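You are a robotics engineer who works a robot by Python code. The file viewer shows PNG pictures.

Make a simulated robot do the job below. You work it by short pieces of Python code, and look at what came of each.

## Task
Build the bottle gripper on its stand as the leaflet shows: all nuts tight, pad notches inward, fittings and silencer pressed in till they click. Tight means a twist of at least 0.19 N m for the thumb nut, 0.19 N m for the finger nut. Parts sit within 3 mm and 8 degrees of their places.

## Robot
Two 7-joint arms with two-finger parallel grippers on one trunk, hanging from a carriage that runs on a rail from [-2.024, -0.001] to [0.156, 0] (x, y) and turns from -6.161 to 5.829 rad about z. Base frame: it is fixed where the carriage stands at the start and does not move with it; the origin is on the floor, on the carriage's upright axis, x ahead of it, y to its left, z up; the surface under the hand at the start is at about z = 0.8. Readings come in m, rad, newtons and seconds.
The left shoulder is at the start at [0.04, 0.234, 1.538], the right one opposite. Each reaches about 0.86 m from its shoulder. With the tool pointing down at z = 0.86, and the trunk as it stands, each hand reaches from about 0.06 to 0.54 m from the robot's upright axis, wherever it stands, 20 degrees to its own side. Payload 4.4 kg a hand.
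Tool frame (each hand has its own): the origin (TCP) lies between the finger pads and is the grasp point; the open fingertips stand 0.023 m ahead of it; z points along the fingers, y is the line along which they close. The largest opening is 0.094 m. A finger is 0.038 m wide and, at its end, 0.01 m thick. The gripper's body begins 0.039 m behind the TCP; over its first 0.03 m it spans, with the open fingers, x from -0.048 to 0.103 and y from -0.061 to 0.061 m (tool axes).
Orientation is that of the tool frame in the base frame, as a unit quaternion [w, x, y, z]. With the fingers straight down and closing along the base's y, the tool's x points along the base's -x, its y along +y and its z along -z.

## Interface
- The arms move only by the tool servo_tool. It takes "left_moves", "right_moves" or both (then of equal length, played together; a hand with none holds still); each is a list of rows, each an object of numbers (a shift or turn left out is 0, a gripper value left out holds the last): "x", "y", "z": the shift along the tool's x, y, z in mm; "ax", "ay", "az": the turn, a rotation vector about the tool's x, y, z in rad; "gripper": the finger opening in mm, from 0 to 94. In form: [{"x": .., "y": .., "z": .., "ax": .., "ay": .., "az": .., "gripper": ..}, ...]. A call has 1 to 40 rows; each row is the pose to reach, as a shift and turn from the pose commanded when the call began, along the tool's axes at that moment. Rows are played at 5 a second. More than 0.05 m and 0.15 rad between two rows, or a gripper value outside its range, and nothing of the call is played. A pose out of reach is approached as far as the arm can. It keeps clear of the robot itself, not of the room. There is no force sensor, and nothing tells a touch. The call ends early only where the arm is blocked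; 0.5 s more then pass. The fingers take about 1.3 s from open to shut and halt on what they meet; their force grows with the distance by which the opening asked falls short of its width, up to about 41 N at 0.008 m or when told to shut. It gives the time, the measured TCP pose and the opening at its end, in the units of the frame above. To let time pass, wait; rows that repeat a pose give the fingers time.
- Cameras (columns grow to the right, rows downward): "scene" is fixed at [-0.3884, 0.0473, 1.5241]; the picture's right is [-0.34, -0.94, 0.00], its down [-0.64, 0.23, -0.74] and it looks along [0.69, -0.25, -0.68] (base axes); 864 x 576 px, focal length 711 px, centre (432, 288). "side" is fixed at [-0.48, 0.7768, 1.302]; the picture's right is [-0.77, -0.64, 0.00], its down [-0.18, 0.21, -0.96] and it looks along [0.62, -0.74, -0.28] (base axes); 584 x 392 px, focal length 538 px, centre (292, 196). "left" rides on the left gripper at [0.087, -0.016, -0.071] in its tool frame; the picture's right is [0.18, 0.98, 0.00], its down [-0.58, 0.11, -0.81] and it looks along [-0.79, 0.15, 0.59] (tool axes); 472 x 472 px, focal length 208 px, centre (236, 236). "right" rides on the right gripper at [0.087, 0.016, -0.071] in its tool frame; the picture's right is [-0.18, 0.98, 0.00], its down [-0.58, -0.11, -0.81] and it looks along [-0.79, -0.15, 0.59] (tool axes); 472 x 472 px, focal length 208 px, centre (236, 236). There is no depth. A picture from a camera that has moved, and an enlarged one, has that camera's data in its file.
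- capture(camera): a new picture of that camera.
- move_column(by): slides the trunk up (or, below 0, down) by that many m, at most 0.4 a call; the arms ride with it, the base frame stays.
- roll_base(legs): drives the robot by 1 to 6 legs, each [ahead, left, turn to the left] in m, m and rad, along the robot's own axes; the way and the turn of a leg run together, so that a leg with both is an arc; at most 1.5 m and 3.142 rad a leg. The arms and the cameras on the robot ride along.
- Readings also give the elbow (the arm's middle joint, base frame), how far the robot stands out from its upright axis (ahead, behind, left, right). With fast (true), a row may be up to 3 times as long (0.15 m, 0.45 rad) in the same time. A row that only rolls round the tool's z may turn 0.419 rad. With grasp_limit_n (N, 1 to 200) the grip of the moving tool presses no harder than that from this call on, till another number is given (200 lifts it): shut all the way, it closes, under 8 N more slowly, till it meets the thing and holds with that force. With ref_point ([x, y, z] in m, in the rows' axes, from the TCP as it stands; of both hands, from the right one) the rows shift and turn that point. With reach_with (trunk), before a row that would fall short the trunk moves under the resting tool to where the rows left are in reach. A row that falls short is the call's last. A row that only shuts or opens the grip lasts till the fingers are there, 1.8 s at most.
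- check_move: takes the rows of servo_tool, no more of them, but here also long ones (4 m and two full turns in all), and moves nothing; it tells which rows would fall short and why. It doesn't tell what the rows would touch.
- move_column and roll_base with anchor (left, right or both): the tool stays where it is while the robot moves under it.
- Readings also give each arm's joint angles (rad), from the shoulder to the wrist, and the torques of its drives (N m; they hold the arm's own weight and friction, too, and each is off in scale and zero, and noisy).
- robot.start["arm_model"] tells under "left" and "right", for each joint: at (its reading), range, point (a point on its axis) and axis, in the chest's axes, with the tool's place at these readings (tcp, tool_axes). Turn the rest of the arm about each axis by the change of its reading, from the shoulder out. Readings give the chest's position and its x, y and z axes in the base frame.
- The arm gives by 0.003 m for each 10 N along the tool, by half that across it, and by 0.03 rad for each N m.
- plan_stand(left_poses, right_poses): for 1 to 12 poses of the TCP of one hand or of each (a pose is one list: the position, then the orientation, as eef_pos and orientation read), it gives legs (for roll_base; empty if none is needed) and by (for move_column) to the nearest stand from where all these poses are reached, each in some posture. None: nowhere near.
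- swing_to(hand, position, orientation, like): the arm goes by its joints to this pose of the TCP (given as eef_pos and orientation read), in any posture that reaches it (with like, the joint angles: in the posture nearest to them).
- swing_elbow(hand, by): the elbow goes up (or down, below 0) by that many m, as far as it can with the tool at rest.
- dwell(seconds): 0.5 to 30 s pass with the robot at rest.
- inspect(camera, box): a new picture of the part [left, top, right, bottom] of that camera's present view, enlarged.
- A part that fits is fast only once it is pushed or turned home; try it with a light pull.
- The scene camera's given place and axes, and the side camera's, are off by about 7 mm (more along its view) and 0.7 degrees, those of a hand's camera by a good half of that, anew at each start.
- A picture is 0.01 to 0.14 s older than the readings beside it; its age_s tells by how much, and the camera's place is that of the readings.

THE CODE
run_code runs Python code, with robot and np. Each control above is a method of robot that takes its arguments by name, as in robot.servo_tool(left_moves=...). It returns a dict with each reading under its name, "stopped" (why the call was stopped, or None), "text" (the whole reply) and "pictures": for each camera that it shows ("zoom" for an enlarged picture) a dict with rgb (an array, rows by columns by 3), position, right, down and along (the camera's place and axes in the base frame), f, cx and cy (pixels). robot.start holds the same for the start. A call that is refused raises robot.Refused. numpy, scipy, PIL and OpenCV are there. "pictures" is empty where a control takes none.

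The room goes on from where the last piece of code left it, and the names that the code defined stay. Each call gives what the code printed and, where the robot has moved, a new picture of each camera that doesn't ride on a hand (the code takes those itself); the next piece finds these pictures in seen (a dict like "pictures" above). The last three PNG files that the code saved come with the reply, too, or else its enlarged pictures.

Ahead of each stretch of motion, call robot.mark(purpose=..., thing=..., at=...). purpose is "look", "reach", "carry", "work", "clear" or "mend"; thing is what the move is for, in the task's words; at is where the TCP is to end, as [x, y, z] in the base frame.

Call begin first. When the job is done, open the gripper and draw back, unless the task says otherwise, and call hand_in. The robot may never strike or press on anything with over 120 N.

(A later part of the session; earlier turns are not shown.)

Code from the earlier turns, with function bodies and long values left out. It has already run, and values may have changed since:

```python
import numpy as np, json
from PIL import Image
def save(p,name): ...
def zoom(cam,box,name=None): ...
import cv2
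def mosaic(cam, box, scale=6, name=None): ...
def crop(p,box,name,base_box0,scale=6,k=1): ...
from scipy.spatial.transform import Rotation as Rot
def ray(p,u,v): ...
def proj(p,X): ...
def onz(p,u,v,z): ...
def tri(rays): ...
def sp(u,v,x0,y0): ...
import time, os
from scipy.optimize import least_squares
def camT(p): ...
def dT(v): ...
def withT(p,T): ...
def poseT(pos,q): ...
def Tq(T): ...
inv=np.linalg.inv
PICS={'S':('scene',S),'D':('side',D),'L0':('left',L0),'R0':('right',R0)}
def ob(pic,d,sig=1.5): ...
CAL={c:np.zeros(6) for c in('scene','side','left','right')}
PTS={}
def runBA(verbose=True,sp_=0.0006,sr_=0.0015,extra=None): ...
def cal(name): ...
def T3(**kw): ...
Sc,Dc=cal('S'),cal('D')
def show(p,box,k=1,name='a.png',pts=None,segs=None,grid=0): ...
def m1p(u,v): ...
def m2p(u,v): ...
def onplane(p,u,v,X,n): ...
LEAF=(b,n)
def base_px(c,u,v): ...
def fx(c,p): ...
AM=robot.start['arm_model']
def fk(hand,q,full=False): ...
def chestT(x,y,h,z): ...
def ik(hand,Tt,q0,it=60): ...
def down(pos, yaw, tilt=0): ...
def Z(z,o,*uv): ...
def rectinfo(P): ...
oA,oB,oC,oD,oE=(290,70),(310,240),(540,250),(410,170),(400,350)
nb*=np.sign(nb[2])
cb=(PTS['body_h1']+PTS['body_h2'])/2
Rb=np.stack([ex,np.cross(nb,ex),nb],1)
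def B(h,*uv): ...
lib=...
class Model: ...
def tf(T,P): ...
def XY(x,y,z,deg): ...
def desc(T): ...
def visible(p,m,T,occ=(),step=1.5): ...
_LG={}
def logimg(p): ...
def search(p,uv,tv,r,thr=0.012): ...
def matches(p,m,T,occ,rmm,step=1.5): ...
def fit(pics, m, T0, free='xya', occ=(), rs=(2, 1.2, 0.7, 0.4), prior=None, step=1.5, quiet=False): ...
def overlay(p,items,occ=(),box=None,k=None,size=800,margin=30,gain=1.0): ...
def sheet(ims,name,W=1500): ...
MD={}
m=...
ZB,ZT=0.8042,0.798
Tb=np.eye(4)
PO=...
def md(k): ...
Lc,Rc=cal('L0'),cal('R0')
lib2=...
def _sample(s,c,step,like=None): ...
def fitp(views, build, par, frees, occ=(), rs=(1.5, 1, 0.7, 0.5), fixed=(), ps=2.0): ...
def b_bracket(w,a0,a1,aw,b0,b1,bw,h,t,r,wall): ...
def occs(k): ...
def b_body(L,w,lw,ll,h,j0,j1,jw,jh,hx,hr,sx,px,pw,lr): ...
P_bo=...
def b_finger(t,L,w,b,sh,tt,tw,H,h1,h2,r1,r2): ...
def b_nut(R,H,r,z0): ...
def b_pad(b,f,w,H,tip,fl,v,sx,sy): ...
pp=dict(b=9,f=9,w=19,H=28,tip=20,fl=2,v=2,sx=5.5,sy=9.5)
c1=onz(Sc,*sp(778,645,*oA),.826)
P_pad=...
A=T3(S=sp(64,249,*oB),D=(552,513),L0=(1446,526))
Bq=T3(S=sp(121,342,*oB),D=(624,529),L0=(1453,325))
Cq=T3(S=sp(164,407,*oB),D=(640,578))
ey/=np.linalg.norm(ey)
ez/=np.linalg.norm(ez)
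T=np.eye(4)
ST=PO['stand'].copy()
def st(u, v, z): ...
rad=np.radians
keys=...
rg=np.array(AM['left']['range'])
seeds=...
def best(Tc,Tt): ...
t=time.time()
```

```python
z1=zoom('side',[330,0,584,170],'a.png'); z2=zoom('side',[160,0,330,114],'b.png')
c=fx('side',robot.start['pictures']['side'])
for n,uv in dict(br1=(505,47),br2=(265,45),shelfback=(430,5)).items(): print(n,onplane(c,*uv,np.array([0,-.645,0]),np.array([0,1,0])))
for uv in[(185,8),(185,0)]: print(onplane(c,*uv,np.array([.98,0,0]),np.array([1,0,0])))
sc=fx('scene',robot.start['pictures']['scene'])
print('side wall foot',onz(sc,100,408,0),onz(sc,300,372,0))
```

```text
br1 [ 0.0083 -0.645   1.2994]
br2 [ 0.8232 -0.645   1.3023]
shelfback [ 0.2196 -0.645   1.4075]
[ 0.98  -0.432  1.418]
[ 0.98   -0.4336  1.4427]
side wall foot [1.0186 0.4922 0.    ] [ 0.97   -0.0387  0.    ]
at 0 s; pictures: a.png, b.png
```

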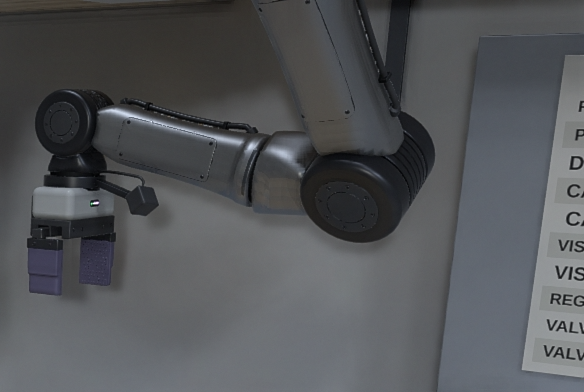

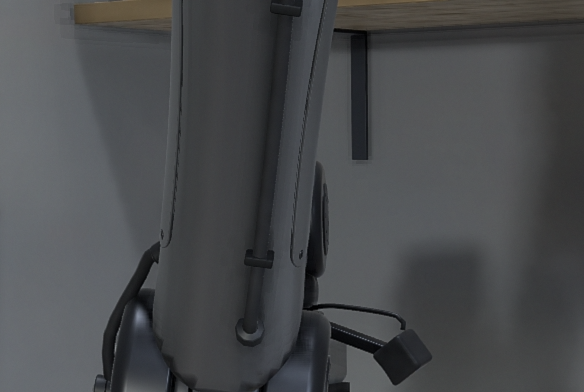

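```python
lib3=r'''
FLIP=np.diag([1.,-1,-1])
def v2T(v):
    T=np.eye(4);T[:3,:3]=Rot.from_rotvec([v[4],v[5],0]).as_matrix()@Rot.from_rotvec([0,0,v[3]]).as_matrix()@FLIP;T[:3,3]=v[:3];return T
def T2v(T,near=0):
    R=T[:3,:3]@FLIP;z=R[:,2];ax=np.cross([0,0,1],z);s=np.linalg.norm(ax);rv=ax*(np.arctan2(s,z[2])/s if s>1e-12 else 0)
    R2=Rot.from_rotvec(-rv).as_matrix()@R;y=np.arctan2(R2[1,0],R2[0,0]);y+=2*np.pi*np.round((near-y)/(2*np.pi))
    return np.r_[T[:3,3],y,rv[:2]]
def V(p,deg,tilt=(0,0)): return np.r_[p,np.radians(deg),tilt]
def up(v,dz): w=np.array(v,float);w[2]+=dz;return w
class St: pass
if 'H' not in globals() or not isinstance(H,St): H=St();H.cmd=None;H.g=94;H.last=None;H.log=[]
def meas(r): return poseT(r['left_eef_pos'],r['left_orientation'])
def rows_of(Ts,gs=None):
    I=inv(H.cmd);out=[]
    for i,T in enumerate(Ts):
        D_=I@T;rv=Rot.from_matrix(D_[:3,:3]).as_rotvec()
        r=dict(zip(['x','y','z','ax','ay','az'],[float(a) for a in np.r_[D_[:3,3]*1e3,rv]]))
        if gs is not None and gs[i] is not None: r['gripper']=float(gs[i])
        out.append(r)
    return out
def plan(keys,start=None,acc=0.5,wmax=0.68):
    # keys: (pose vector, speed m/s, blend radius m); returns pose vectors at 5 Hz
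    K=[T2v(H.cmd,H.yaw) if start is None else np.array(start)]+[np.array(k[0],float) for k in keys];sp_=[k[1] for k in keys];bl=[k[2] if len(k)>2 else 0 for k in keys]
    def dist(a,b): return max(np.linalg.norm((b-a)[:3]),np.linalg.norm((b-a)[3:])*0.3,1e-9)
    pts=[K[0]];vs=[];cur=K[0]
    for i in range(1,len(K)):
        if i<len(K)-1 and bl[i-1]>0:
            fa=min(bl[i-1]/dist(K[i-1],K[i]),.5 if i>1 else .9);fb=min(bl[i-1]/dist(K[i],K[i+1]),.5 if i<len(K)-2 else .9)
            a=K[i]+(K[i-1]-K[i])*fa;b=K[i]+(K[i+1]-K[i])*fb
        else: a=b=K[i]
        for t in np.linspace(0,1,61)[1:]: pts.append(cur+(a-cur)*t);vs.append(sp_[i-1])
        if b is not a:
            for t in np.linspace(0,1,41)[1:]: pts.append((1-t)**2*a+2*t*(1-t)*K[i]+t*t*b);vs.append(sp_[i-1]*(1-t)+sp_[i]*t)
        cur=b
    pts=np.array(pts);d=np.diff(pts,axis=0);dp=np.linalg.norm(d[:,:3],axis=1);da=np.linalg.norm(d[:,3:],axis=1);ds=np.maximum(np.maximum(dp,da*0.3),1e-9)
    vm=ds/np.maximum(np.maximum(dp/np.array(vs),da/wmax),1e-9)
    v=np.r_[0,np.minimum(vm[:-1],vm[1:]),0]
    for i in range(len(ds)): v[i+1]=min(v[i+1],np.sqrt(v[i]**2+2*acc*ds[i]))
    for i in range(len(ds)-1,-1,-1): v[i]=min(v[i],np.sqrt(v[i+1]**2+2*acc*ds[i]))
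    t=np.r_[0,np.cumsum(2*ds/(v[:-1]+v[1:]+1e-9))];n=max(1,int(np.ceil(t[-1]/0.2)))
    tt=np.linspace(0,t[-1],n+1)[1:]
    return [np.array([np.interp(a,t,pts[:,j]) for j in range(6)]) for a in tt]
def report(r):
    M=meas(r);e=T2v(M,H.yaw)-T2v(H.cmd,H.yaw)
    print('t %.1f pos %s yaw %.1f err mm %s mrad %s w %.1f q %s tau %s chest %.4f'%(r['time_s'],np.round(M[:3,3]*1e3,1),np.degrees(T2v(M,H.yaw)[3]),np.round(e[:3]*1e3,1),np.round(e[3:]*1e3,1),r['left_gripper_width']*1e3,np.round(r['left_joint angles'],2).tolist(),np.round(r['left_joint torques'],2).tolist(),r['chest position'][2]),'STOPPED '+str(r['stopped']) if r['stopped'] else '')
def check(vs):
    c=robot.check_move(left_moves=rows_of([v2T(v) for v in vs]));return c['text']
def play(vs,gs=None,quiet=False,**kw):
    for i in range(0,len(vs),40):
        part=vs[i:i+40];g=None if gs is None else gs[i:i+40]
        r=robot.servo_tool(left_moves=rows_of([v2T(v) for v in part],g),**kw);H.last=r
        if r['stopped']:
            H.cmd=meas(r);H.yaw=T2v(H.cmd,part[len(part)//2][3])[3];print(r['text']);raise RuntimeError('stopped')
        H.cmd=v2T(part[-1]);H.yaw=part[-1][3];H.log.append((H.cmd.copy(),{k:v for k,v in r.items() if k not in('pictures','text')}))
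    if not quiet: report(r)
    return r
def cur(): return T2v(H.cmd,H.yaw)
def go(keys,grip=None,at=0,chk=True,quiet=False,acc=0.5,**kw):
    vs=plan(keys,acc=acc);gs=None
    if grip is not None: gs=[None]*len(vs);gs[min(len(vs)-1,int(at*len(vs)))]=grip
    if chk:
        t=check(vs if len(vs)<=40 else [vs[int(i)] for i in np.linspace(0,len(vs)-1,40)])
        if 'every row is in reach' not in t: print(t);raise RuntimeError('reach')
    return play(vs,gs,quiet,**kw)
def grip(w,**kw): return play([cur()],[w],**kw)
def mark(purpose,thing,at): robot.mark(purpose=purpose,thing=thing,at=[float(a) for a in at[:3]])
def snap(cam,box=None,scale=6):
    W,Hh={'scene':(864,576),'side':(584,392),'left':(472,472),'right':(472,472)}[cam]
    base=robot.capture(camera=cam)['pictures'][cam]
    out=cv2.resize(base['rgb'],None,fx=scale,fy=scale,interpolation=cv2.INTER_CUBIC)
    if callable(box): box=box(base)
    boxes=[[0,0,W,Hh]] if box is None else (box if np.ndim(box)==2 else [box])
    tw,th=int(np.ceil(W/scale)),int(np.ceil(Hh/scale));done=np.zeros(out.shape[:2],bool)
    for bx in boxes:
        x0,y0,x1,y1=int(max(0,bx[0])),int(max(0,bx[1])),int(min(W,bx[2])),int(min(Hh,bx[3]))
        if x1<=x0 or y1<=y0: continue
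        def starts(a,b,t,Wm):
            n=max(1,int(np.ceil((b-a-3)/(t-3))));s=np.linspace(a,b-t,n) if n>1 else [(a+b-t)/2];return [int(np.clip(round(x),0,Wm-t)) for x in s]
        for b in starts(y0,y1,th,Hh):
            for a in starts(x0,x1,tw,W):
                sl=(slice(b*scale,(b+th)*scale),slice(a*scale,(a+tw)*scale))
                if done[sl].mean()>0.97: continue
                z=robot.inspect(camera=cam,box=[a,b,a+tw,b+th])['pictures']['zoom'];k=z['f']/base['f'];s=k/scale
                M=np.array([[s,0,(a+0.5/scale-base['cx'])*k+z['cx']-0.5],[0,s,(b+0.5/scale-base['cy'])*k+z['cy']-0.5]]);sz=(tw*scale,th*scale)
                w=cv2.warpAffine(z['rgb'],M,sz,flags=cv2.INTER_CUBIC|cv2.WARP_INVERSE_MAP,borderMode=cv2.BORDER_REPLICATE).astype(np.float32)
                ref=base['rgb'][b:b+th,a:a+tw].astype(np.float32);w*=(ref.mean((0,1))+1)/(w.mean((0,1))+1)
                m=np.zeros(w.shape[:2],bool);m[3:-3,3:-3]=True
                out[sl][m]=np.clip(w,0,255).astype(np.uint8)[m];done[sl]|=m
    p=dict(base);p['rgb']=out;p['f']=base['f']*scale;p['cx']=base['cx']*scale;p['cy']=base['cy']*scale;p['cam']=cam
    return p
def small(p,name,size=944,box=None,gain=1):
    a=p['rgb'] if box is None else p['rgb'][int(box[1]):int(box[3]),int(box[0]):int(box[2])]
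    k=size/max(a.shape[:2]);a=cv2.resize(a,None,fx=k,fy=k,interpolation=cv2.INTER_AREA if k<1 else cv2.INTER_CUBIC);a=np.clip(a*float(gain),0,255).astype(np.uint8)
    if name: Image.fromarray(a).save(name)
    return a
'''
open('mot.py','w').write(lib3); exec(lib3)
mark('reach','blue adapter plate',[0.08,-0.373,0.975])
r=robot.roll_base(legs=[[0.15,0,0],[0,0,-1.571]]); print(r['text'])
```

```text
time_s: 5.0
left_eef_pos: [0.092, -0.3748, 1.1024]
left_orientation: [0.0, 0.696, 0.718, 0.002]
left_gripper_width: 0.094
left_joint angles: [0.286, -0.106, -0.826, 1.63, 0.147, -1.901, 0.871]
left_joint torques: [12.26, -9.29, 1.39, 8.47, 0.19, 0.05, 0.11]
left_elbow: [0.3298, -0.1592, 1.1878]
right_eef_pos: [-0.2818, -0.3063, 1.1223]
right_orientation: [0.0, 0.697, 0.718, 0.0]
right_gripper_width: 0.0936
right_joint angles: [-0.332, 0.599, 0.25, 2.072, 0.656, -1.785, 0.094]
right_joint torques: [4.26, 10.68, 6.22, 6.45, 0.12, -0.15, -0.06]
right_elbow: [-0.3041, 0.0172, 1.2404]
trunk travel left (down, up): [-0.675, 0.095]
robot x, y, heading: [0.1496, 0.0001, -1.538]
stands out: [0.428, 0.094, 0.297, 0.523]
chest position: [0.1493, 0.0009, 1.5371]
chest axes: [[0.0307, -0.9995, -0.0001], [0.9995, 0.0307, -0.0001], [0.0001, -0.0001, 1.0]]
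at 5 s; pictures: scene, side
```

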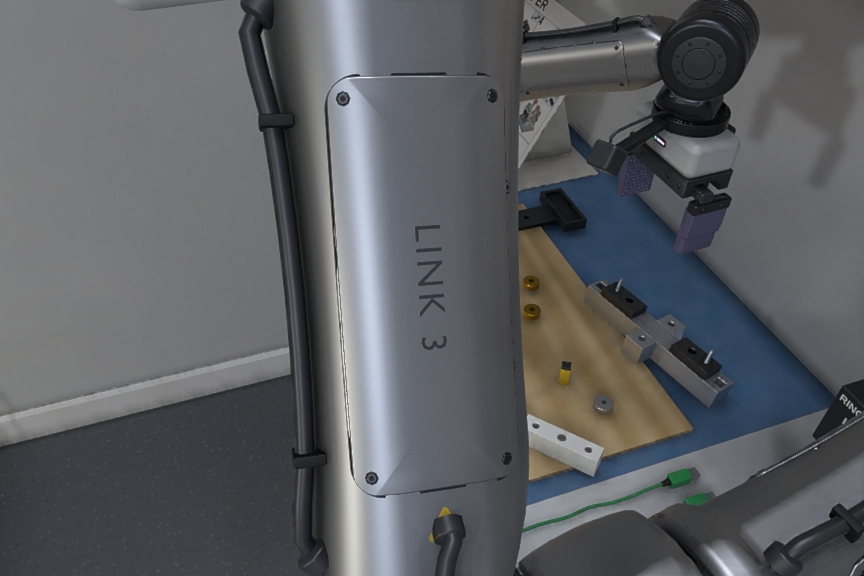

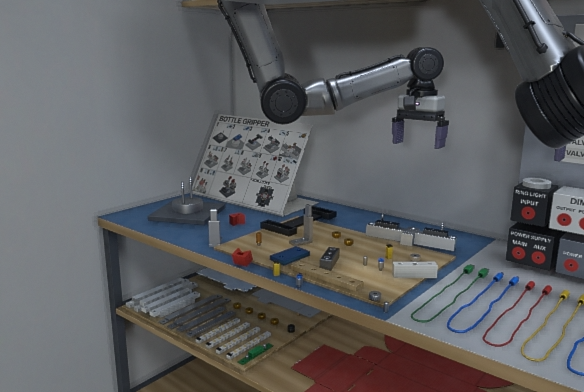

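```python
H.last=r;H.cmd=meas(r);H.yaw=rad(90)
pD=snap('side',[190,110,320,220]);c=fx('side',pD)
def rectify(c,res=0.0003,xr=(-.39,.012),yr=(-.01,.31)):
    X0,n=LEAF;ex=np.cross([0,0,1],n);ex/=np.linalg.norm(ex);ey=np.cross(n,ex)
    if ex[0]>0:ex=-ex
    if ey[2]<0:ey=-ey
    a,b=np.meshgrid(np.arange(*xr,res),np.arange(*yr,res)[::-1]);W=X0+a[...,None]*ex+b[...,None]*ey
    uv=proj(c,W.reshape(-1,3)).reshape(*a.shape,2).astype(np.float32)-.5
    return cv2.remap(c['rgb'],uv[...,0],uv[...,1],cv2.INTER_CUBIC)
Image.fromarray(np.clip(rectify(c)*1.6,0,255).astype(np.uint8)).save('a.png')
t=time.time();L1=snap('left',[0,0,472,280]);print(time.time()-t);PICS['L1']=('left',L1)
c=cal('L1')
sheet([overlay(c,[(md(k),PO[k]) for k in PO],box=[0,0,2832,1700],size=1416)],'b.png')
print({k:v for k,v in L1.items() if k!='rgb'})
MOUNT=inv(meas(r))@camT(L1);print(MOUNT)
```

```text
16.252262353897095
{'position': array([ 0.0727, -0.2884,  1.1738]), 'right': array([0.977 , 0.2132, 0.0005]), 'down': array([ 0.1258, -0.5787,  0.8058]), 'along': array([ 0.172 , -0.7872, -0.5922]), 'f': 1246.8000000000002, 'cx': 1416.0, 'cy': 1416.0, 'age_s': 0.084, 'cam': 'left'}
[[ 0.1826 -0.5801 -0.7938  0.0872]
 [ 0.9832  0.1101  0.1458 -0.0164]
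 [ 0.0028 -0.8071  0.5904 -0.0712]
 [ 0.      0.      0.      1.    ]]
at 5 s; pictures: a.png, b.png
```

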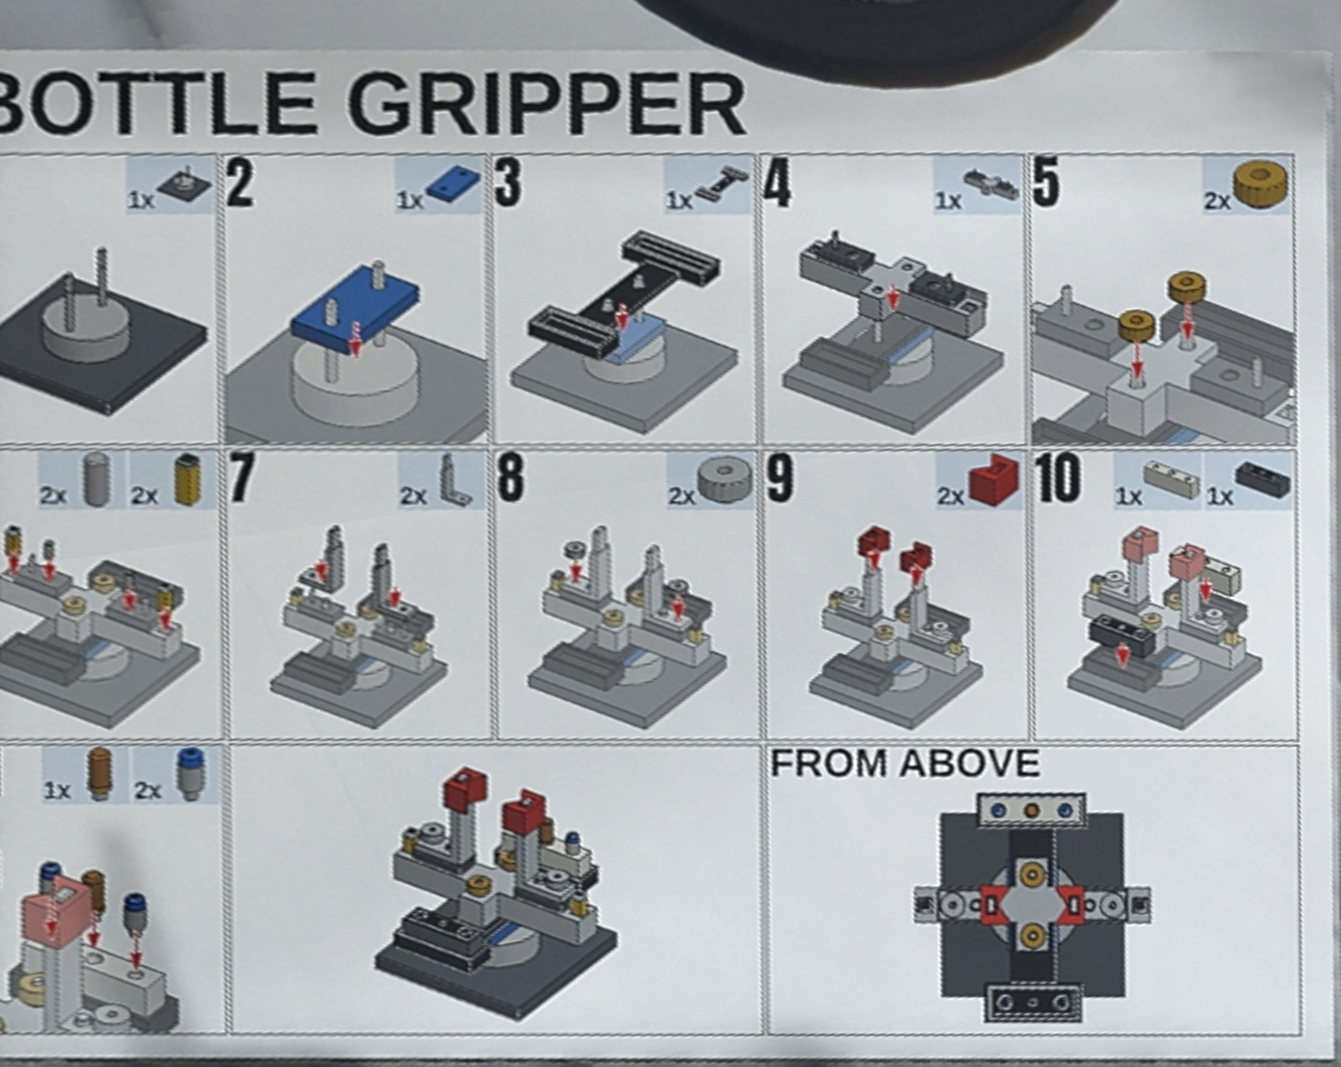

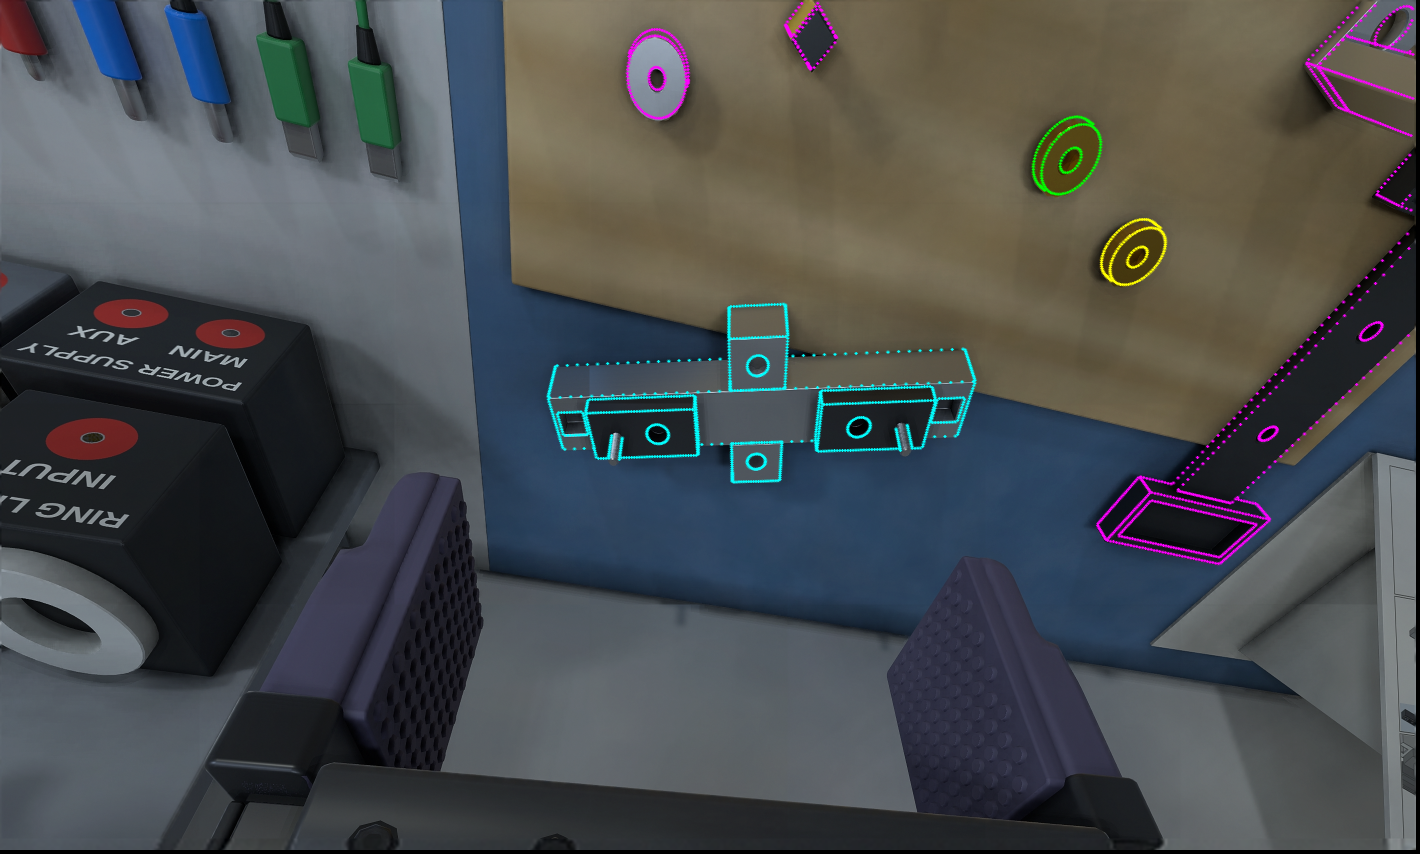

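```python
RD={'L0':meas(robot.start),'L1':meas(r)}
mark('reach','blue adapter plate',[0.092,-0.375,0.975])
r=robot.move_column(by=-0.125);H.last=r;H.cmd=meas(r);report(r);print(r['right_eef_pos'],r['right_elbow'])
L2=snap('left',[0,0,472,260]);PICS['L2']=('left',L2);RD['L2']=meas(r)
def gripmodel(w):
    m=Model().box(-26,26,-47,47,-95,-38,edges=False)
    for s in(1,-1):
        m.box(-20,20,*sorted((s*(w/2-1),s*(w/2+11))),2,24.5,edges=False).box(-20,20,*sorted((s*(w/2-1),s*(w/2+17))),-39,3,edges=False)
    return m
def localize(p,items,occ=(),rs=(1.5,1,.6,.4),prior=(.003,.01),quiet=False):
    T0=camT(p);v=np.zeros(6)
    for rmm in rs:
        pc=withT(p,T0@dT(v));M=[matches(pc,m,T,list(occ)+list(items),rmm) for m,T in items]
        W=np.concatenate([tf(T,a[0]) for (m,T),a in zip(items,M)]);q=np.concatenate([a[1] for a in M]);n=np.concatenate([a[2] for a in M])
        f=lambda x:np.r_[((proj(withT(p,T0@dT(x)),W)-q)*n).sum(1),3*x/np.repeat(prior,3)]
        v=least_squares(f,v,loss='cauchy',f_scale=max(1,rmm*2),x_scale=1e-3).x
    e=f(v)[:-6]
    if not quiet: print('  loc n',len(e),'med %.2f inl %.2f'%(np.median(abs(e)),(abs(e)<1.5).mean()),'d',np.round(v*1e3,2))
    return withT(p,T0@dT(v))
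LOC={}
for k in('L0','L1','L2'):
    LOC[k]=localize(cal(k),[(md(j),PO[j]) for j in PO],[(gripmodel(94),RD[k])])
    print(np.round(inv(RD[k])@camT(LOC[k]),4)[:3])
```

```text
t 7.1 pos [  92.3 -375.5  978.5] yaw 91.8 err mm [0. 0. 0.] mrad [0. 0. 0.] w 94.0 q [0.29, -0.11, -0.83, 1.63, 0.15, -1.9, 0.87] tau [11.76, -9.03, 1.25, 8.24, 0.14, 0.08, 0.12] chest 1.4135 
[-0.2803, -0.308, 0.9985] [-0.3024, 0.0181, 1.1163]
  loc n 1602 med 0.47 inl 0.91 d [-0.69  0.4  -0.25  0.24  1.39  1.9 ]
[[ 0.1843 -0.5819 -0.7921  0.0884]
 [ 0.9828  0.1028  0.1531 -0.0161]
 [-0.0077 -0.8068  0.5908 -0.0718]]
  loc n 2336 med 0.37 inl 0.93 d [-0.49  0.64 -0.07  3.07  1.89  1.04]
[[ 0.1844 -0.5836 -0.7908  0.0888]
 [ 0.9828  0.1078  0.1497 -0.0163]
 [-0.0021 -0.8049  0.5934 -0.0724]]
  loc n 1968 med 0.45 inl 0.91 d [-1.    0.65 -0.66  4.41  0.59  0.38]
[[ 0.1846 -0.5833 -0.791   0.0893]
 [ 0.9828  0.1098  0.1485 -0.0162]
 [ 0.0002 -0.8048  0.5935 -0.0728]]
at 7 s; pictures: scene, side, 178_zoom.png, 179_zoom.png, 180_zoom.png
```

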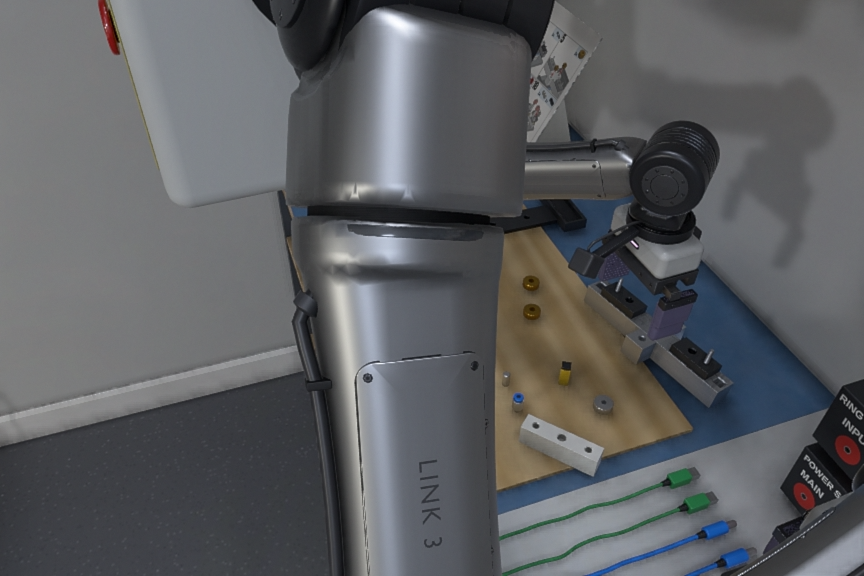

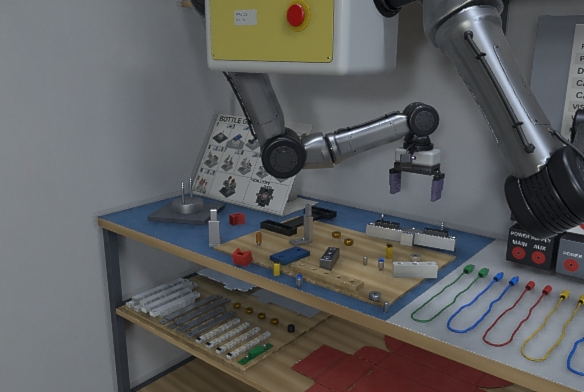

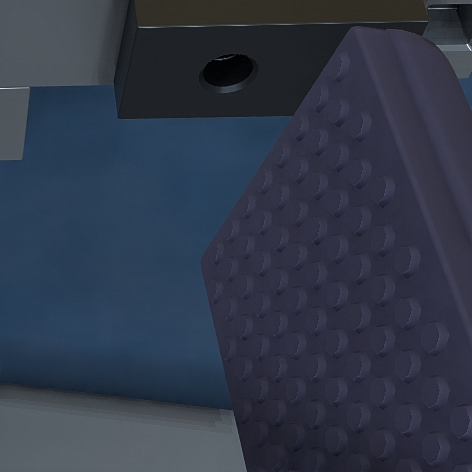

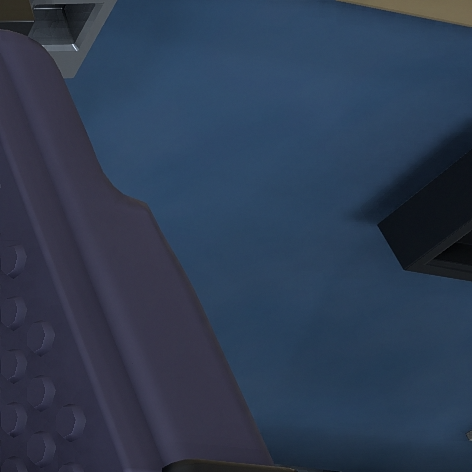

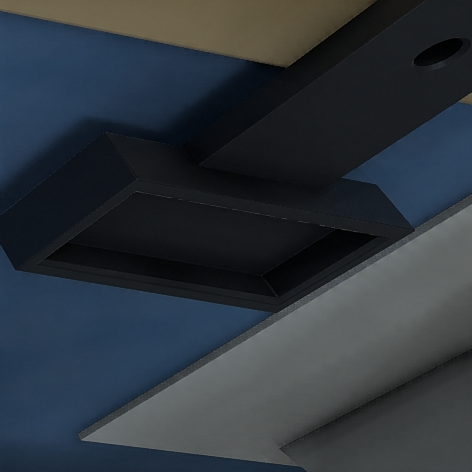

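```python
def avgT(Ts):
    T=np.eye(4);T[:3,:3]=Rot.from_matrix([t[:3,:3] for t in Ts]).mean().as_matrix();T[:3,3]=np.mean([t[:3,3] for t in Ts],0);return T
X=avgT([inv(RD[k])@camT(LOC[k]) for k in LOC])
Lg=snap('left',[[60,150,400,310]])
pc=withT(Lg,X)
m=Model()
for s in(1,-1): m.box(-19,19,*sorted((s*47,s*57)),-25,23)
for y in(-39,-21.4,21.4,39): m.seg.append(([25,y-2,-48.5],[25,y+2,-48.5]));m.seg.append(([25,y,-50.5],[25,y,-46.5]))
sheet([overlay(pc,[(m,np.eye(4))],box=[360,900,1200,1860],k=1,gain=1.6),overlay(pc,[(m,np.eye(4))],box=[1700,1000,2400,1960],k=1,gain=1.6)],'a.png',1600)
```

```text
at 7 s; pictures: a.png
```

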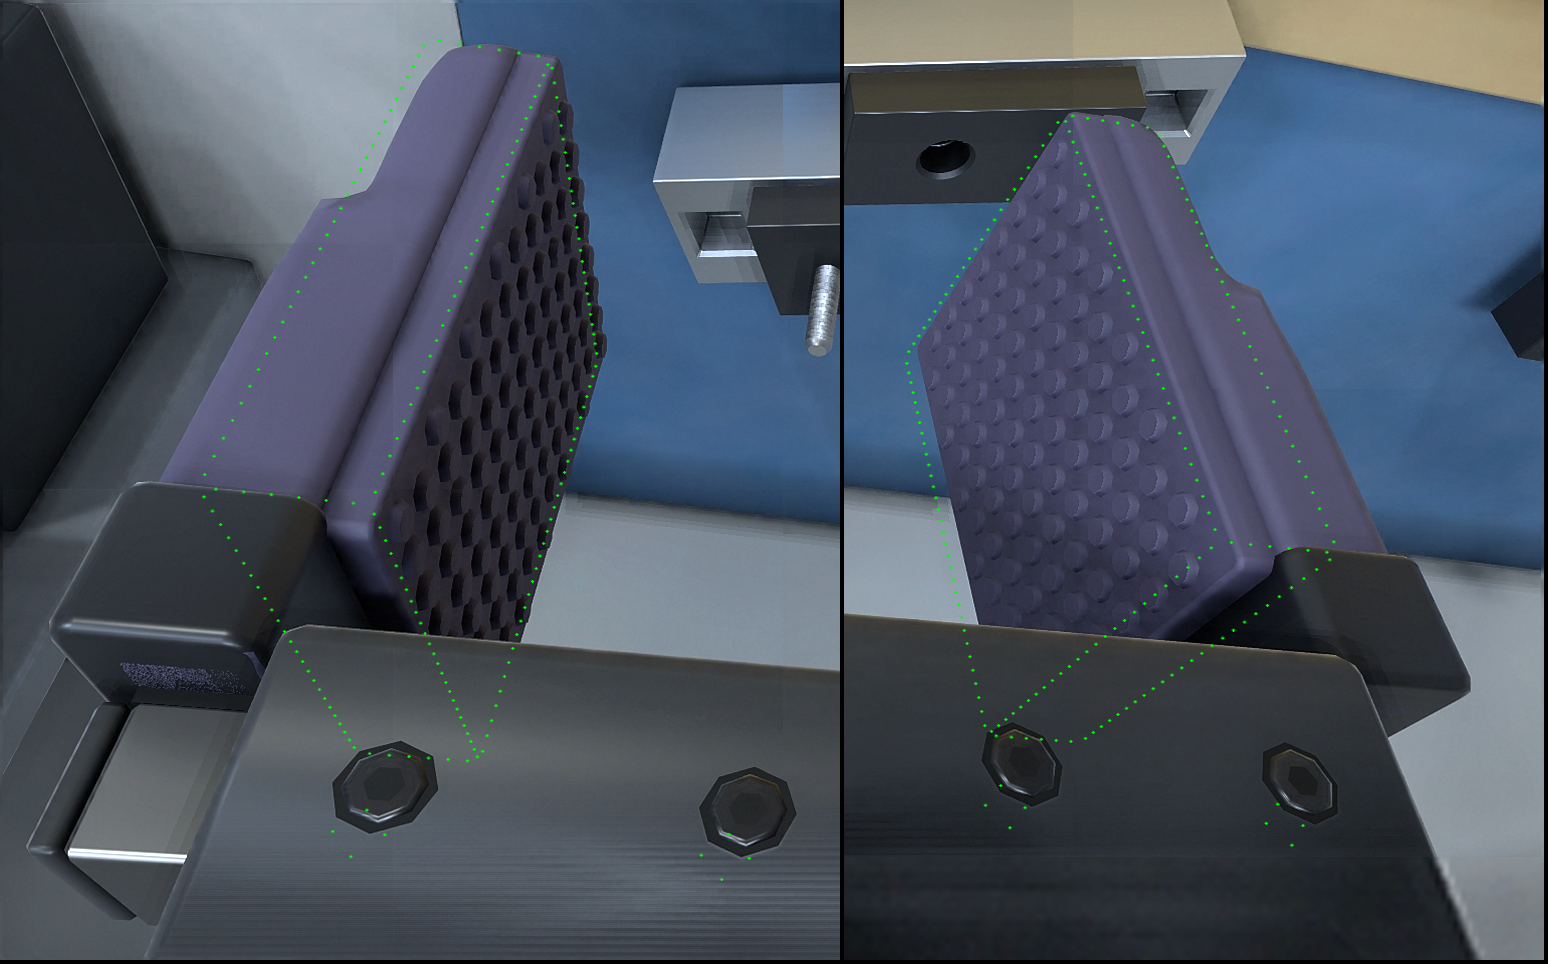

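```python
sym=[(25,(745,1687),(2156,1783)),(25,(1107,1712),(1878,1764)),(18.5,(732,1425),(2096,1565)),(18.5,(916,960),(1926,1115)),(-18.5,(963,1255),(1774,1350))]
def symres(Xc):
    p=withT(Lg,Xc);o=[]
    for x,a,b in sym:
        A=onplane(p,*a,np.array([x*1e-3,0,0]),np.array([1,0,0]))*1e3;B_=onplane(p,*b,np.array([x*1e-3,0,0]),np.array([1,0,0]))*1e3
        o.append([(A[1]+B_[1])/2,A[2]-B_[2],(B_[1]-A[1])/2,(A[2]+B_[2])/2])
    return np.array(o)
print(np.round(symres(X),2))
def f(v):
    Xc=dT(v)@X;o=symres(Xc);return np.r_[o[:,0]/.15,o[:,1]/.2,(Xc[:3,3]-X[:3,3])/[.0005,.001,.001],v[3:]/.003]
v=least_squares(f,np.zeros(6),x_scale=1e-3).x;X=dT(v)@X;print(np.round(v*1e3,2));print(np.round(symres(X),2));print(X)
for k in('L1','L2'): LOC[k]=localize(LOC[k],[(md(j),PO[j]) for j in PO],[(gripmodel(94),RD[k])],rs=(.6,.4))
MD['body'],(PO['body'],),P_bo=fitp([([Sc,Dc,LOC['L1'],LOC['L2']],PO['body'])],b_body,P_bo,['xyzija'],occs('body')+[(gripmodel(94),RD['L2'])],rs=(.7,.5))
T=PO['blue'];pre=V(tf(T,[0,0,0])+[0,0,0.085],84.8)
vs=plan([(V([.2,-.27,.965],88),.2,.1),(up(pre,.03),.2,.03),(pre,.12)]);print(len(vs),check(vs))
```

```text
[[  1.25  -0.14  39.78 -45.96]
 [  1.18  -0.1   21.85 -45.97]
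 [  0.91   0.41  47.57 -26.38]
 [  0.74  -0.26  47.47  23.64]
 [  1.06  -0.59  47.51  23.61]]
[-0.05 -0.98  0.07 -1.55  1.07  0.5 ]
[[  0.18  -0.    39.72 -45.96]
 [  0.12  -0.03  21.81 -45.97]
 [ -0.14   0.59  47.51 -26.38]
 [ -0.22  -0.05  47.45  23.66]
 [  0.09  -0.4   47.5   23.68]]
[[ 0.184  -0.5838 -0.7908  0.0887]
 [ 0.9829  0.1052  0.151  -0.0173]
 [-0.0049 -0.805   0.5932 -0.0724]
 [ 0.      0.      0.      1.    ]]
  loc n 2335 med 0.37 inl 0.93 d [-0.01  0.01  0.01  0.03  0.02  0.01]
  loc n 1968 med 0.46 inl 0.91 d [ 0.    0.01  0.    0.02 -0.01  0.  ]
{'L': 116.22, 'w': 16.65, 'lw': 14.93, 'll': 44.78, 'h': 30.07, 'j0': 34.2, 'j1': 94.06, 'jw': 14.69, 'jh': 12.02, 'hx': 56.15, 'hr': 6.22, 'sx': 79.23, 'px': 106.24, 'pw': 7.42, 'lr': 5.56} med 0.27 inl 0.98
    pos [ 141.69 -459.89  801.3 ] yaw 15.30 zaxis [ 0.0007 -0.1145  0.9934]
11 every row is in reach
at 7 s; pictures: scene, side
```

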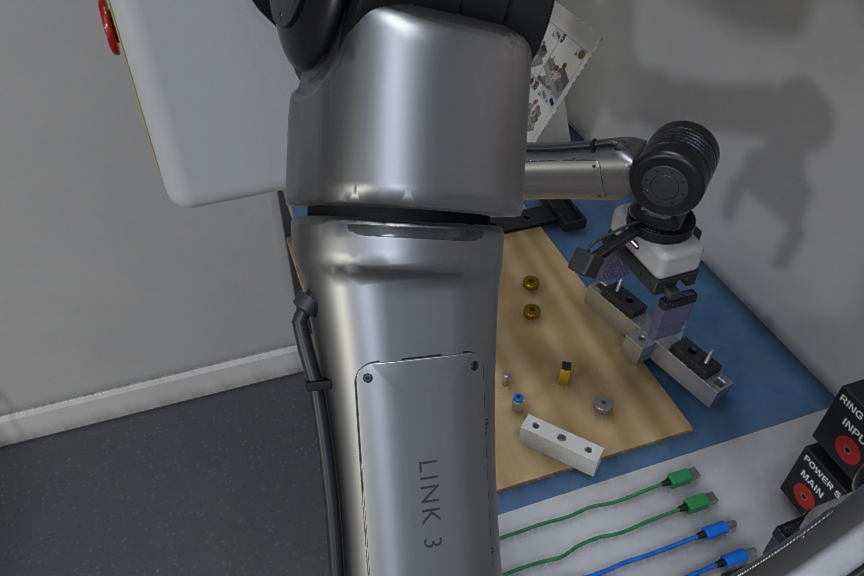

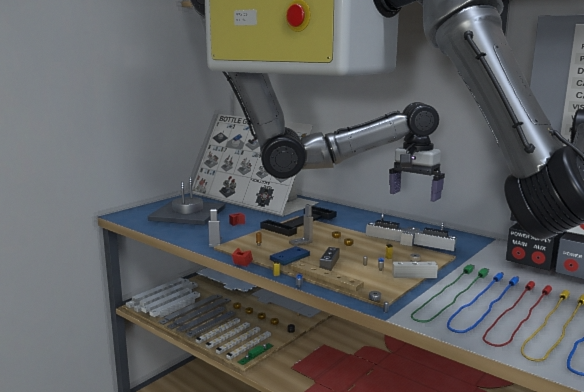

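```python
lib4=r'''
def boxpts(x0,x1,y0,y1,z0,z1,s=3):
    g=[np.linspace(a,b,max(2,int(abs(b-a)/s)+1)) for a,b in((x0,x1),(y0,y1),(z0,z1))];P=np.stack(np.meshgrid(*g,indexing='ij'),-1)
    m=np.zeros(P.shape[:3],bool);m[[0,-1]]=1;m[:,[0,-1]]=1;m[:,:,[0,-1]]=1;return P[m]
_HP={}
def handpts(w):
    w=round(w,1)
    if w not in _HP:
        d={'finger':np.concatenate([boxpts(-19,19,s*w/2,s*(w/2+10.5),3,23,2) for s in(1,-1)]+[boxpts(-19.5,19.5,s*w/2,s*(w/2+14),-39,3) for s in(1,-1)]+[boxpts(-15,15,s*w/2,s*(w/2+15),-52,-39) for s in(1,-1)]),
         'rail':boxpts(-25.5,25.5,-47,47,-57,-38,4),'body':boxpts(-31,31,-50,50,-92,-57,5),'back':boxpts(-48,-30,-25,25,-92,-55,5),
         'cam':np.concatenate([boxpts(68,106,-36,3,-102,-58,5),boxpts(30,70,-25,0,-108,-80,6)]),'wrist':boxpts(-48,48,-48,48,-210,-92,12)}
        _HP[w]=(np.concatenate(list(d.values()))*1e-3,np.concatenate([[k]*len(v) for k,v in d.items()]))
    return _HP[w]
def sdist(m,T,W):
    P=tf(inv(T),W)*1e3;return np.min([(P@N.T-Dd).max(1) for N,Dd in m.sol],0)
def world(ex=()):
    return [(k,md(k),PO[k]) for k in PO if k not in ex]+[(k,*v) for k,v in ENV.items() if k not in ex]
def clear(vs,w,ex=(),held=None,lim=8,pr=True):
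    vs=[np.array(v) for v in vs];dn=[vs[0]]
    for a,b in zip(vs[:-1],vs[1:]):
        n=int(max(np.linalg.norm((b-a)[:3])/.012,np.linalg.norm((b-a)[3:])/.08))+1;dn+=[a+(b-a)*t for t in np.linspace(0,1,n+1)[1:]]
    P,lab=handpts(w)
    if held is not None:
        hp=tf(held[1],held[0].sample(np.array([500.,0,0]),3)[0]*1e-3);P=np.r_[P,hp];lab=np.r_[lab,['held']*len(hp)]
    out={}
    for i,v in enumerate(dn):
        W=tf(v2T(v),P)
        for k,m,T in world(ex):
            if k not in ENV and np.linalg.norm(T[:3,3]-v[:3])>.36: continue
            d=sdist(m,T,W);j=d.argmin()
            if d[j]<lim and(k not in out or d[j]<out[k][0]): out[k]=(round(float(d[j]),1),str(lab[j]),round(i/max(1,len(dn)-1),2))
    if pr: print('clearance',out)
    return out
def roi(items,mg=8):
    def f(base):
        p=withT(base,camT(base)@dT(CAL['left']));B_=[]
        for m,T in items:
            T=T() if callable(T) else T
            W=tf(T,m.sample(np.array([500.,0,0]),5)[0]*1e-3);W=W[(W-p['position'])@p['along']>.02]
            if len(W): uv=proj(p,W);B_.append([*(uv.min(0)-mg),*np.minimum(uv.max(0)+mg,[472,300])])
        return B_
    return f
def look(names,extra=(),mg=8):
    # hand camera picture; returns it posed by the commanded pose and the mount
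    p=snap('left',roi([(md(k),PO[k]) for k in names]+list(extra),mg));return withT(p,H.cmd@X)
def locate(p,names,w,occ=(),**k):
    q=localize(p,[(md(j),PO[j]) for j in names],[(gripmodel(w),H.cmd)]+list(occ)+[(md(j),PO[j]) for j in PO if j not in names and np.linalg.norm(PO[j][:3,3]-H.cmd[:3,3])<.25],**k)
    Tt=camT(q)@inv(X);H.off=T2v(Tt,H.yaw)-cur();print('  tool seen minus commanded',np.round(H.off*1e3,2));H.seen=Tt
    return q,Tt
'''
open('mot.py','a').write(lib4);exec(lib4)
X0,n=LEAF
Tl=np.eye(4);ex=np.cross([0,0,1],n);ex/=np.linalg.norm(ex);ex*=np.sign(ex[0]);ey=np.cross(n,ex);Tl[:3,:3]=np.stack([ex,ey,n],1);Tl[:3,3]=X0
print(Tl)
wc=(PTS['wood_h1']+PTS['wood_h5'])/2
ENV={'table':(Model().box(-1000,985,-645,-53,700,797.3),np.eye(4)),'board':(Model().box(2,503,-434,-93,790,804.2),np.eye(4)),'wood':(Model().box(-86,86,-15,15,0,12.3),XY(wc[0],wc[1],ZB,0)),
'leaflet':(Model().box(-12,412,*sorted((-12*np.sign(ey[2]),297*np.sign(ey[2]))),-5,0),Tl),'wall':(Model().box(982,1100,-700,600,0,2000).box(-1000,1100,-800,-642,0,2000).box(-900,985,-650,-425,1400,1450),np.eye(4))}
mark('reach','blue adapter plate',V(tf(PO['blue'],[0,0,.028]),0))
keys=[(V([.2,-.27,.965],88),.2,.1),(up(pre,.03),.2,.03),(pre,.12)]
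clear(plan(keys)+[up(pre,-.057)],64)
r=go(keys,grip=64,at=.2)
p=look(['blue','finger1','cam']);q,Tt=locate(p,['blue','finger1','cam'],64)
sheet([overlay(q,[(md(k),PO[k]) for k in('blue','finger1','cam')],size=1000)],'a.png')
```

```text
[[ 0.9998 -0.01   -0.0168  0.5597]
 [ 0.0196  0.5134  0.8579 -0.4181]
 [-0.     -0.8581  0.5135  0.8084]
 [ 0.      0.      0.      1.    ]]
clearance {'blue': (7.0, 'finger', 1.0), 'board': (5.4, 'finger', 1.0)}
t 9.7 pos [ 308.3 -162.2  888.3] yaw 84.7 err mm [ 2.6  0.2 -1.3] mrad [-1.2 -1.1  7.1] w 64.2 q [-0.28, 0.55, -0.8, 2.14, 0.15, -1.54, 0.8] tau [1.38, 3.29, 1.6, 8.71, 0.11, -0.06, 0.13] chest 1.4131 
  loc n 381 med 1.00 inl 0.69 d [ 2.31  2.2   0.33  7.19 -7.95  5.51]
  tool seen minus commanded [ 1.51 -0.91  0.94 -9.63  7.18  0.93]
at 10 s; pictures: scene, side, a.png
```

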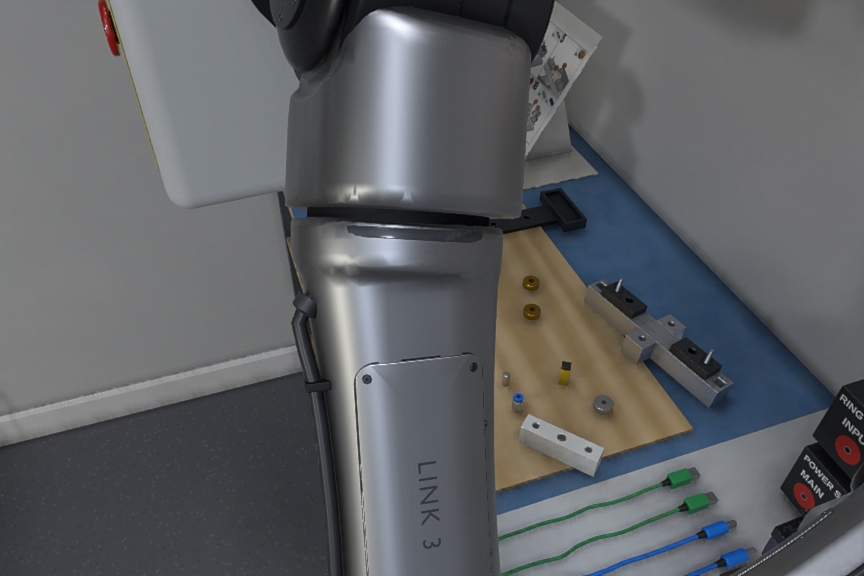

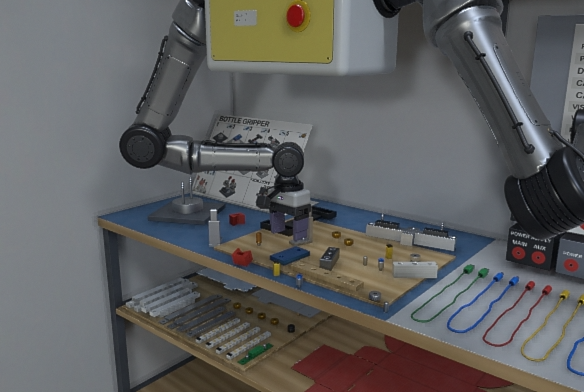

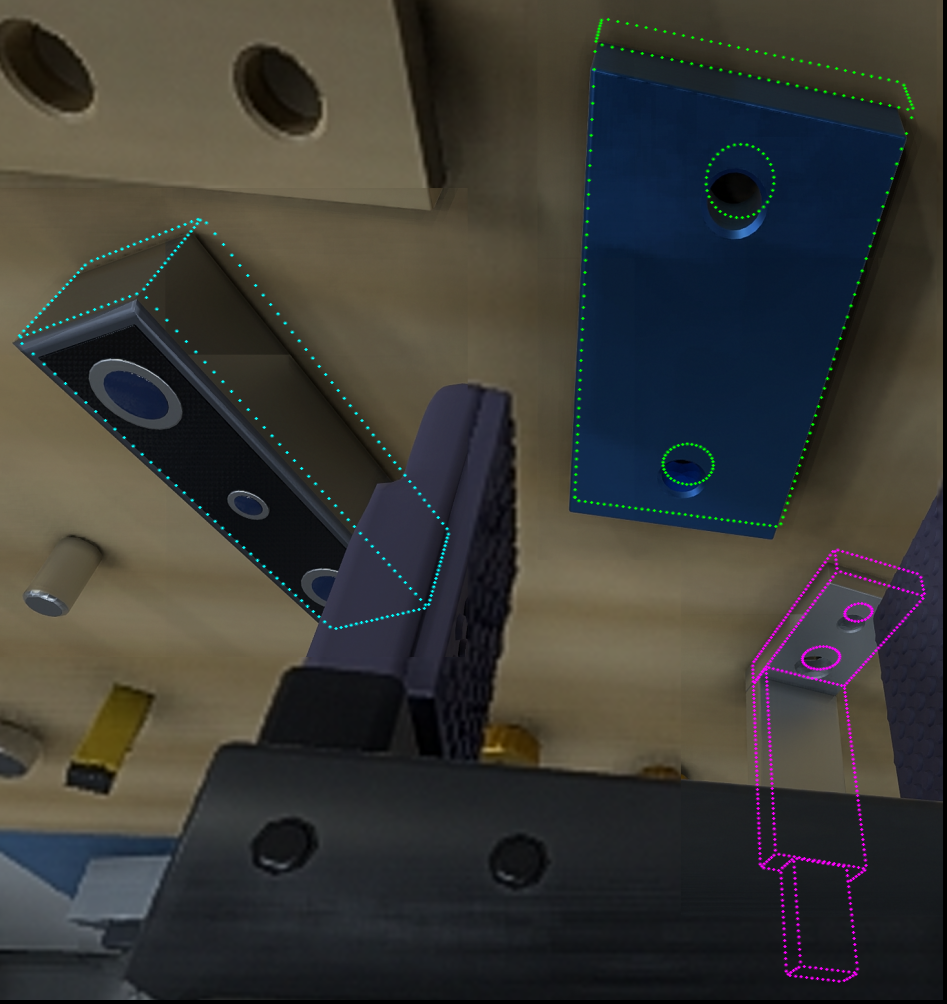

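```python
al=np.array([-.7926,.1484,.5915]);al/=np.linalg.norm(al);rt=np.cross([0,0,1],al);rt/=np.linalg.norm(rt);rt*=np.sign(rt[1])
N=np.eye(4);N[:3,:3]=np.stack([rt,np.cross(al,rt),al],1);N[:3,3]=[.0867,-.0162,-.071]
def look(names,extra=(),mg=8):
    p=snap('left',roi([(md(k),PO[k]) for k in names]+list(extra),mg));H.pic=camT(p)@inv(N)
    e=T2v(H.pic,H.yaw)-cur();print('  picture pose minus commanded',np.round(e*1e3,1));return withT(p,H.pic@X)
CAL['left']=np.r_[(inv(N)@X)[:3,3],Rot.from_matrix((inv(N)@X)[:3,:3]).as_rotvec()]
p=look(['blue','finger1','cam']);q,Tt=locate(p,['blue','finger1'],64,rs=(3,2,1,.6,.4))
def ov(q,names,w=None,extra=(),**k):
    return overlay(q,[(md(j),PO[j]) for j in names]+list(extra),occ=[(gripmodel(H.last['left_gripper_width']*1e3 if w is None else w),camT(q)@inv(X))],**k)
sheet([ov(p,['blue','finger1','cam'],size=700),ov(q,['blue','finger1','cam'],size=700)],'a.png')
```

```text
picture pose minus commanded [ 1.4  0.7 -0.3 -0.9 -2.4  6. ]
  loc n 512 med 0.46 inl 0.89 d [ 2.18 -1.21 -0.79  2.52 -2.54 -3.54]
  tool seen minus commanded [ 3.16  2.41 -1.   -0.79 -0.34 10.53]
at 10 s; pictures: a.png
```

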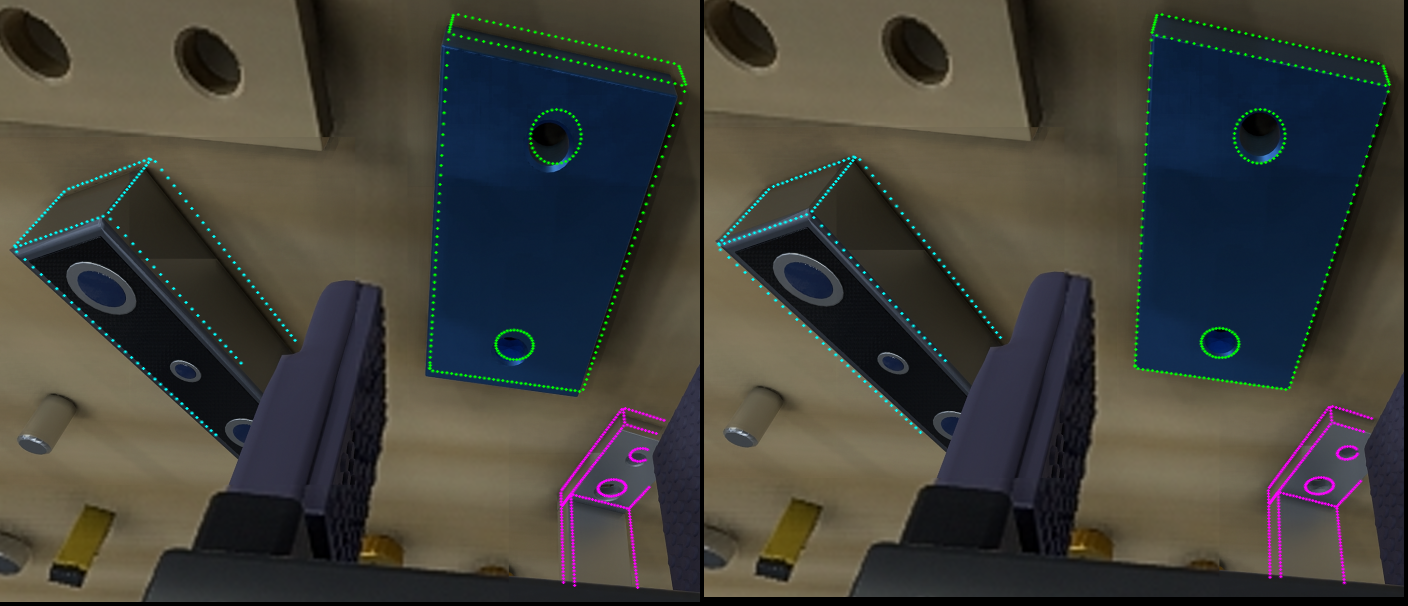

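```python
def aim(v,rot=1.0):
    o=H.off.copy();o[3:]*=rot;return np.array(v)-o
def take(keys,close=0,**kw):
    vs=plan(keys);t=check(vs)
    if 'every row is in reach' not in t: print(t);raise RuntimeError('reach')
    return play(vs+[vs[-1]],[None]*len(vs)+[close],**kw)
def toolat(Tobj,p,deg):
    # hand pointing down the part's z axis; p in the part's frame (mm), deg: camera side in the part's frame
    return Tobj@v2T(V(np.array(p)*1e-3,deg))
g=T2v(toolat(PO['blue'],[0,0,28],0),H.yaw)
mark('reach','blue adapter plate',g)
r=take([(aim(up(g,.02)),.1,.01),(aim(g),.05)])
assert 0.044<r['left_gripper_width']<0.053
HELD=inv(v2T(g))@PO['blue']
SY=np.degrees(np.arctan2(ST[1,0],ST[0,0]));print(SY)
over=V(st(0,0,.953),SY)
keys=[(up(cur(),.10),.15,.05),(V([.55,-.2,.965],100),.22,.1),(up(over,.008),.22,.02),(over,.06)]
c=clear(plan(keys),50,ex=['blue'],held=(MD['blue'],HELD))
mark('carry','blue adapter plate',V(st(0,0,.87),0))
r=go(keys)
PO['blue']=H.cmd@HELD
p=look(['blue','stand'])
sheet([ov(p,['blue','stand'],size=1000,gain=1.4)],'a.png')
```

```text
t 12.0 pos [ 303.  -168.5  841.9] yaw 84.7 err mm [ 0.4 -3.7  8.3] mrad [-2.  -5.2 -2. ] w 0.0 q [-0.26, 0.5, -0.82, 1.98, 0.12, -1.44, 0.78] tau [-2.51, 4.09, -0.37, -0.87, 0.4, 0.65, 0.16] chest 1.4130 
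Traceback (most recent call last):
  File "code24", line 14, in <module>
    assert 0.044<r['left_gripper_width']<0.053
           ^^^^^^^^^^^^^^^^^^^^^^^^^^^^^^^^^^^
AssertionError
at 12 s; pictures: scene, side
```

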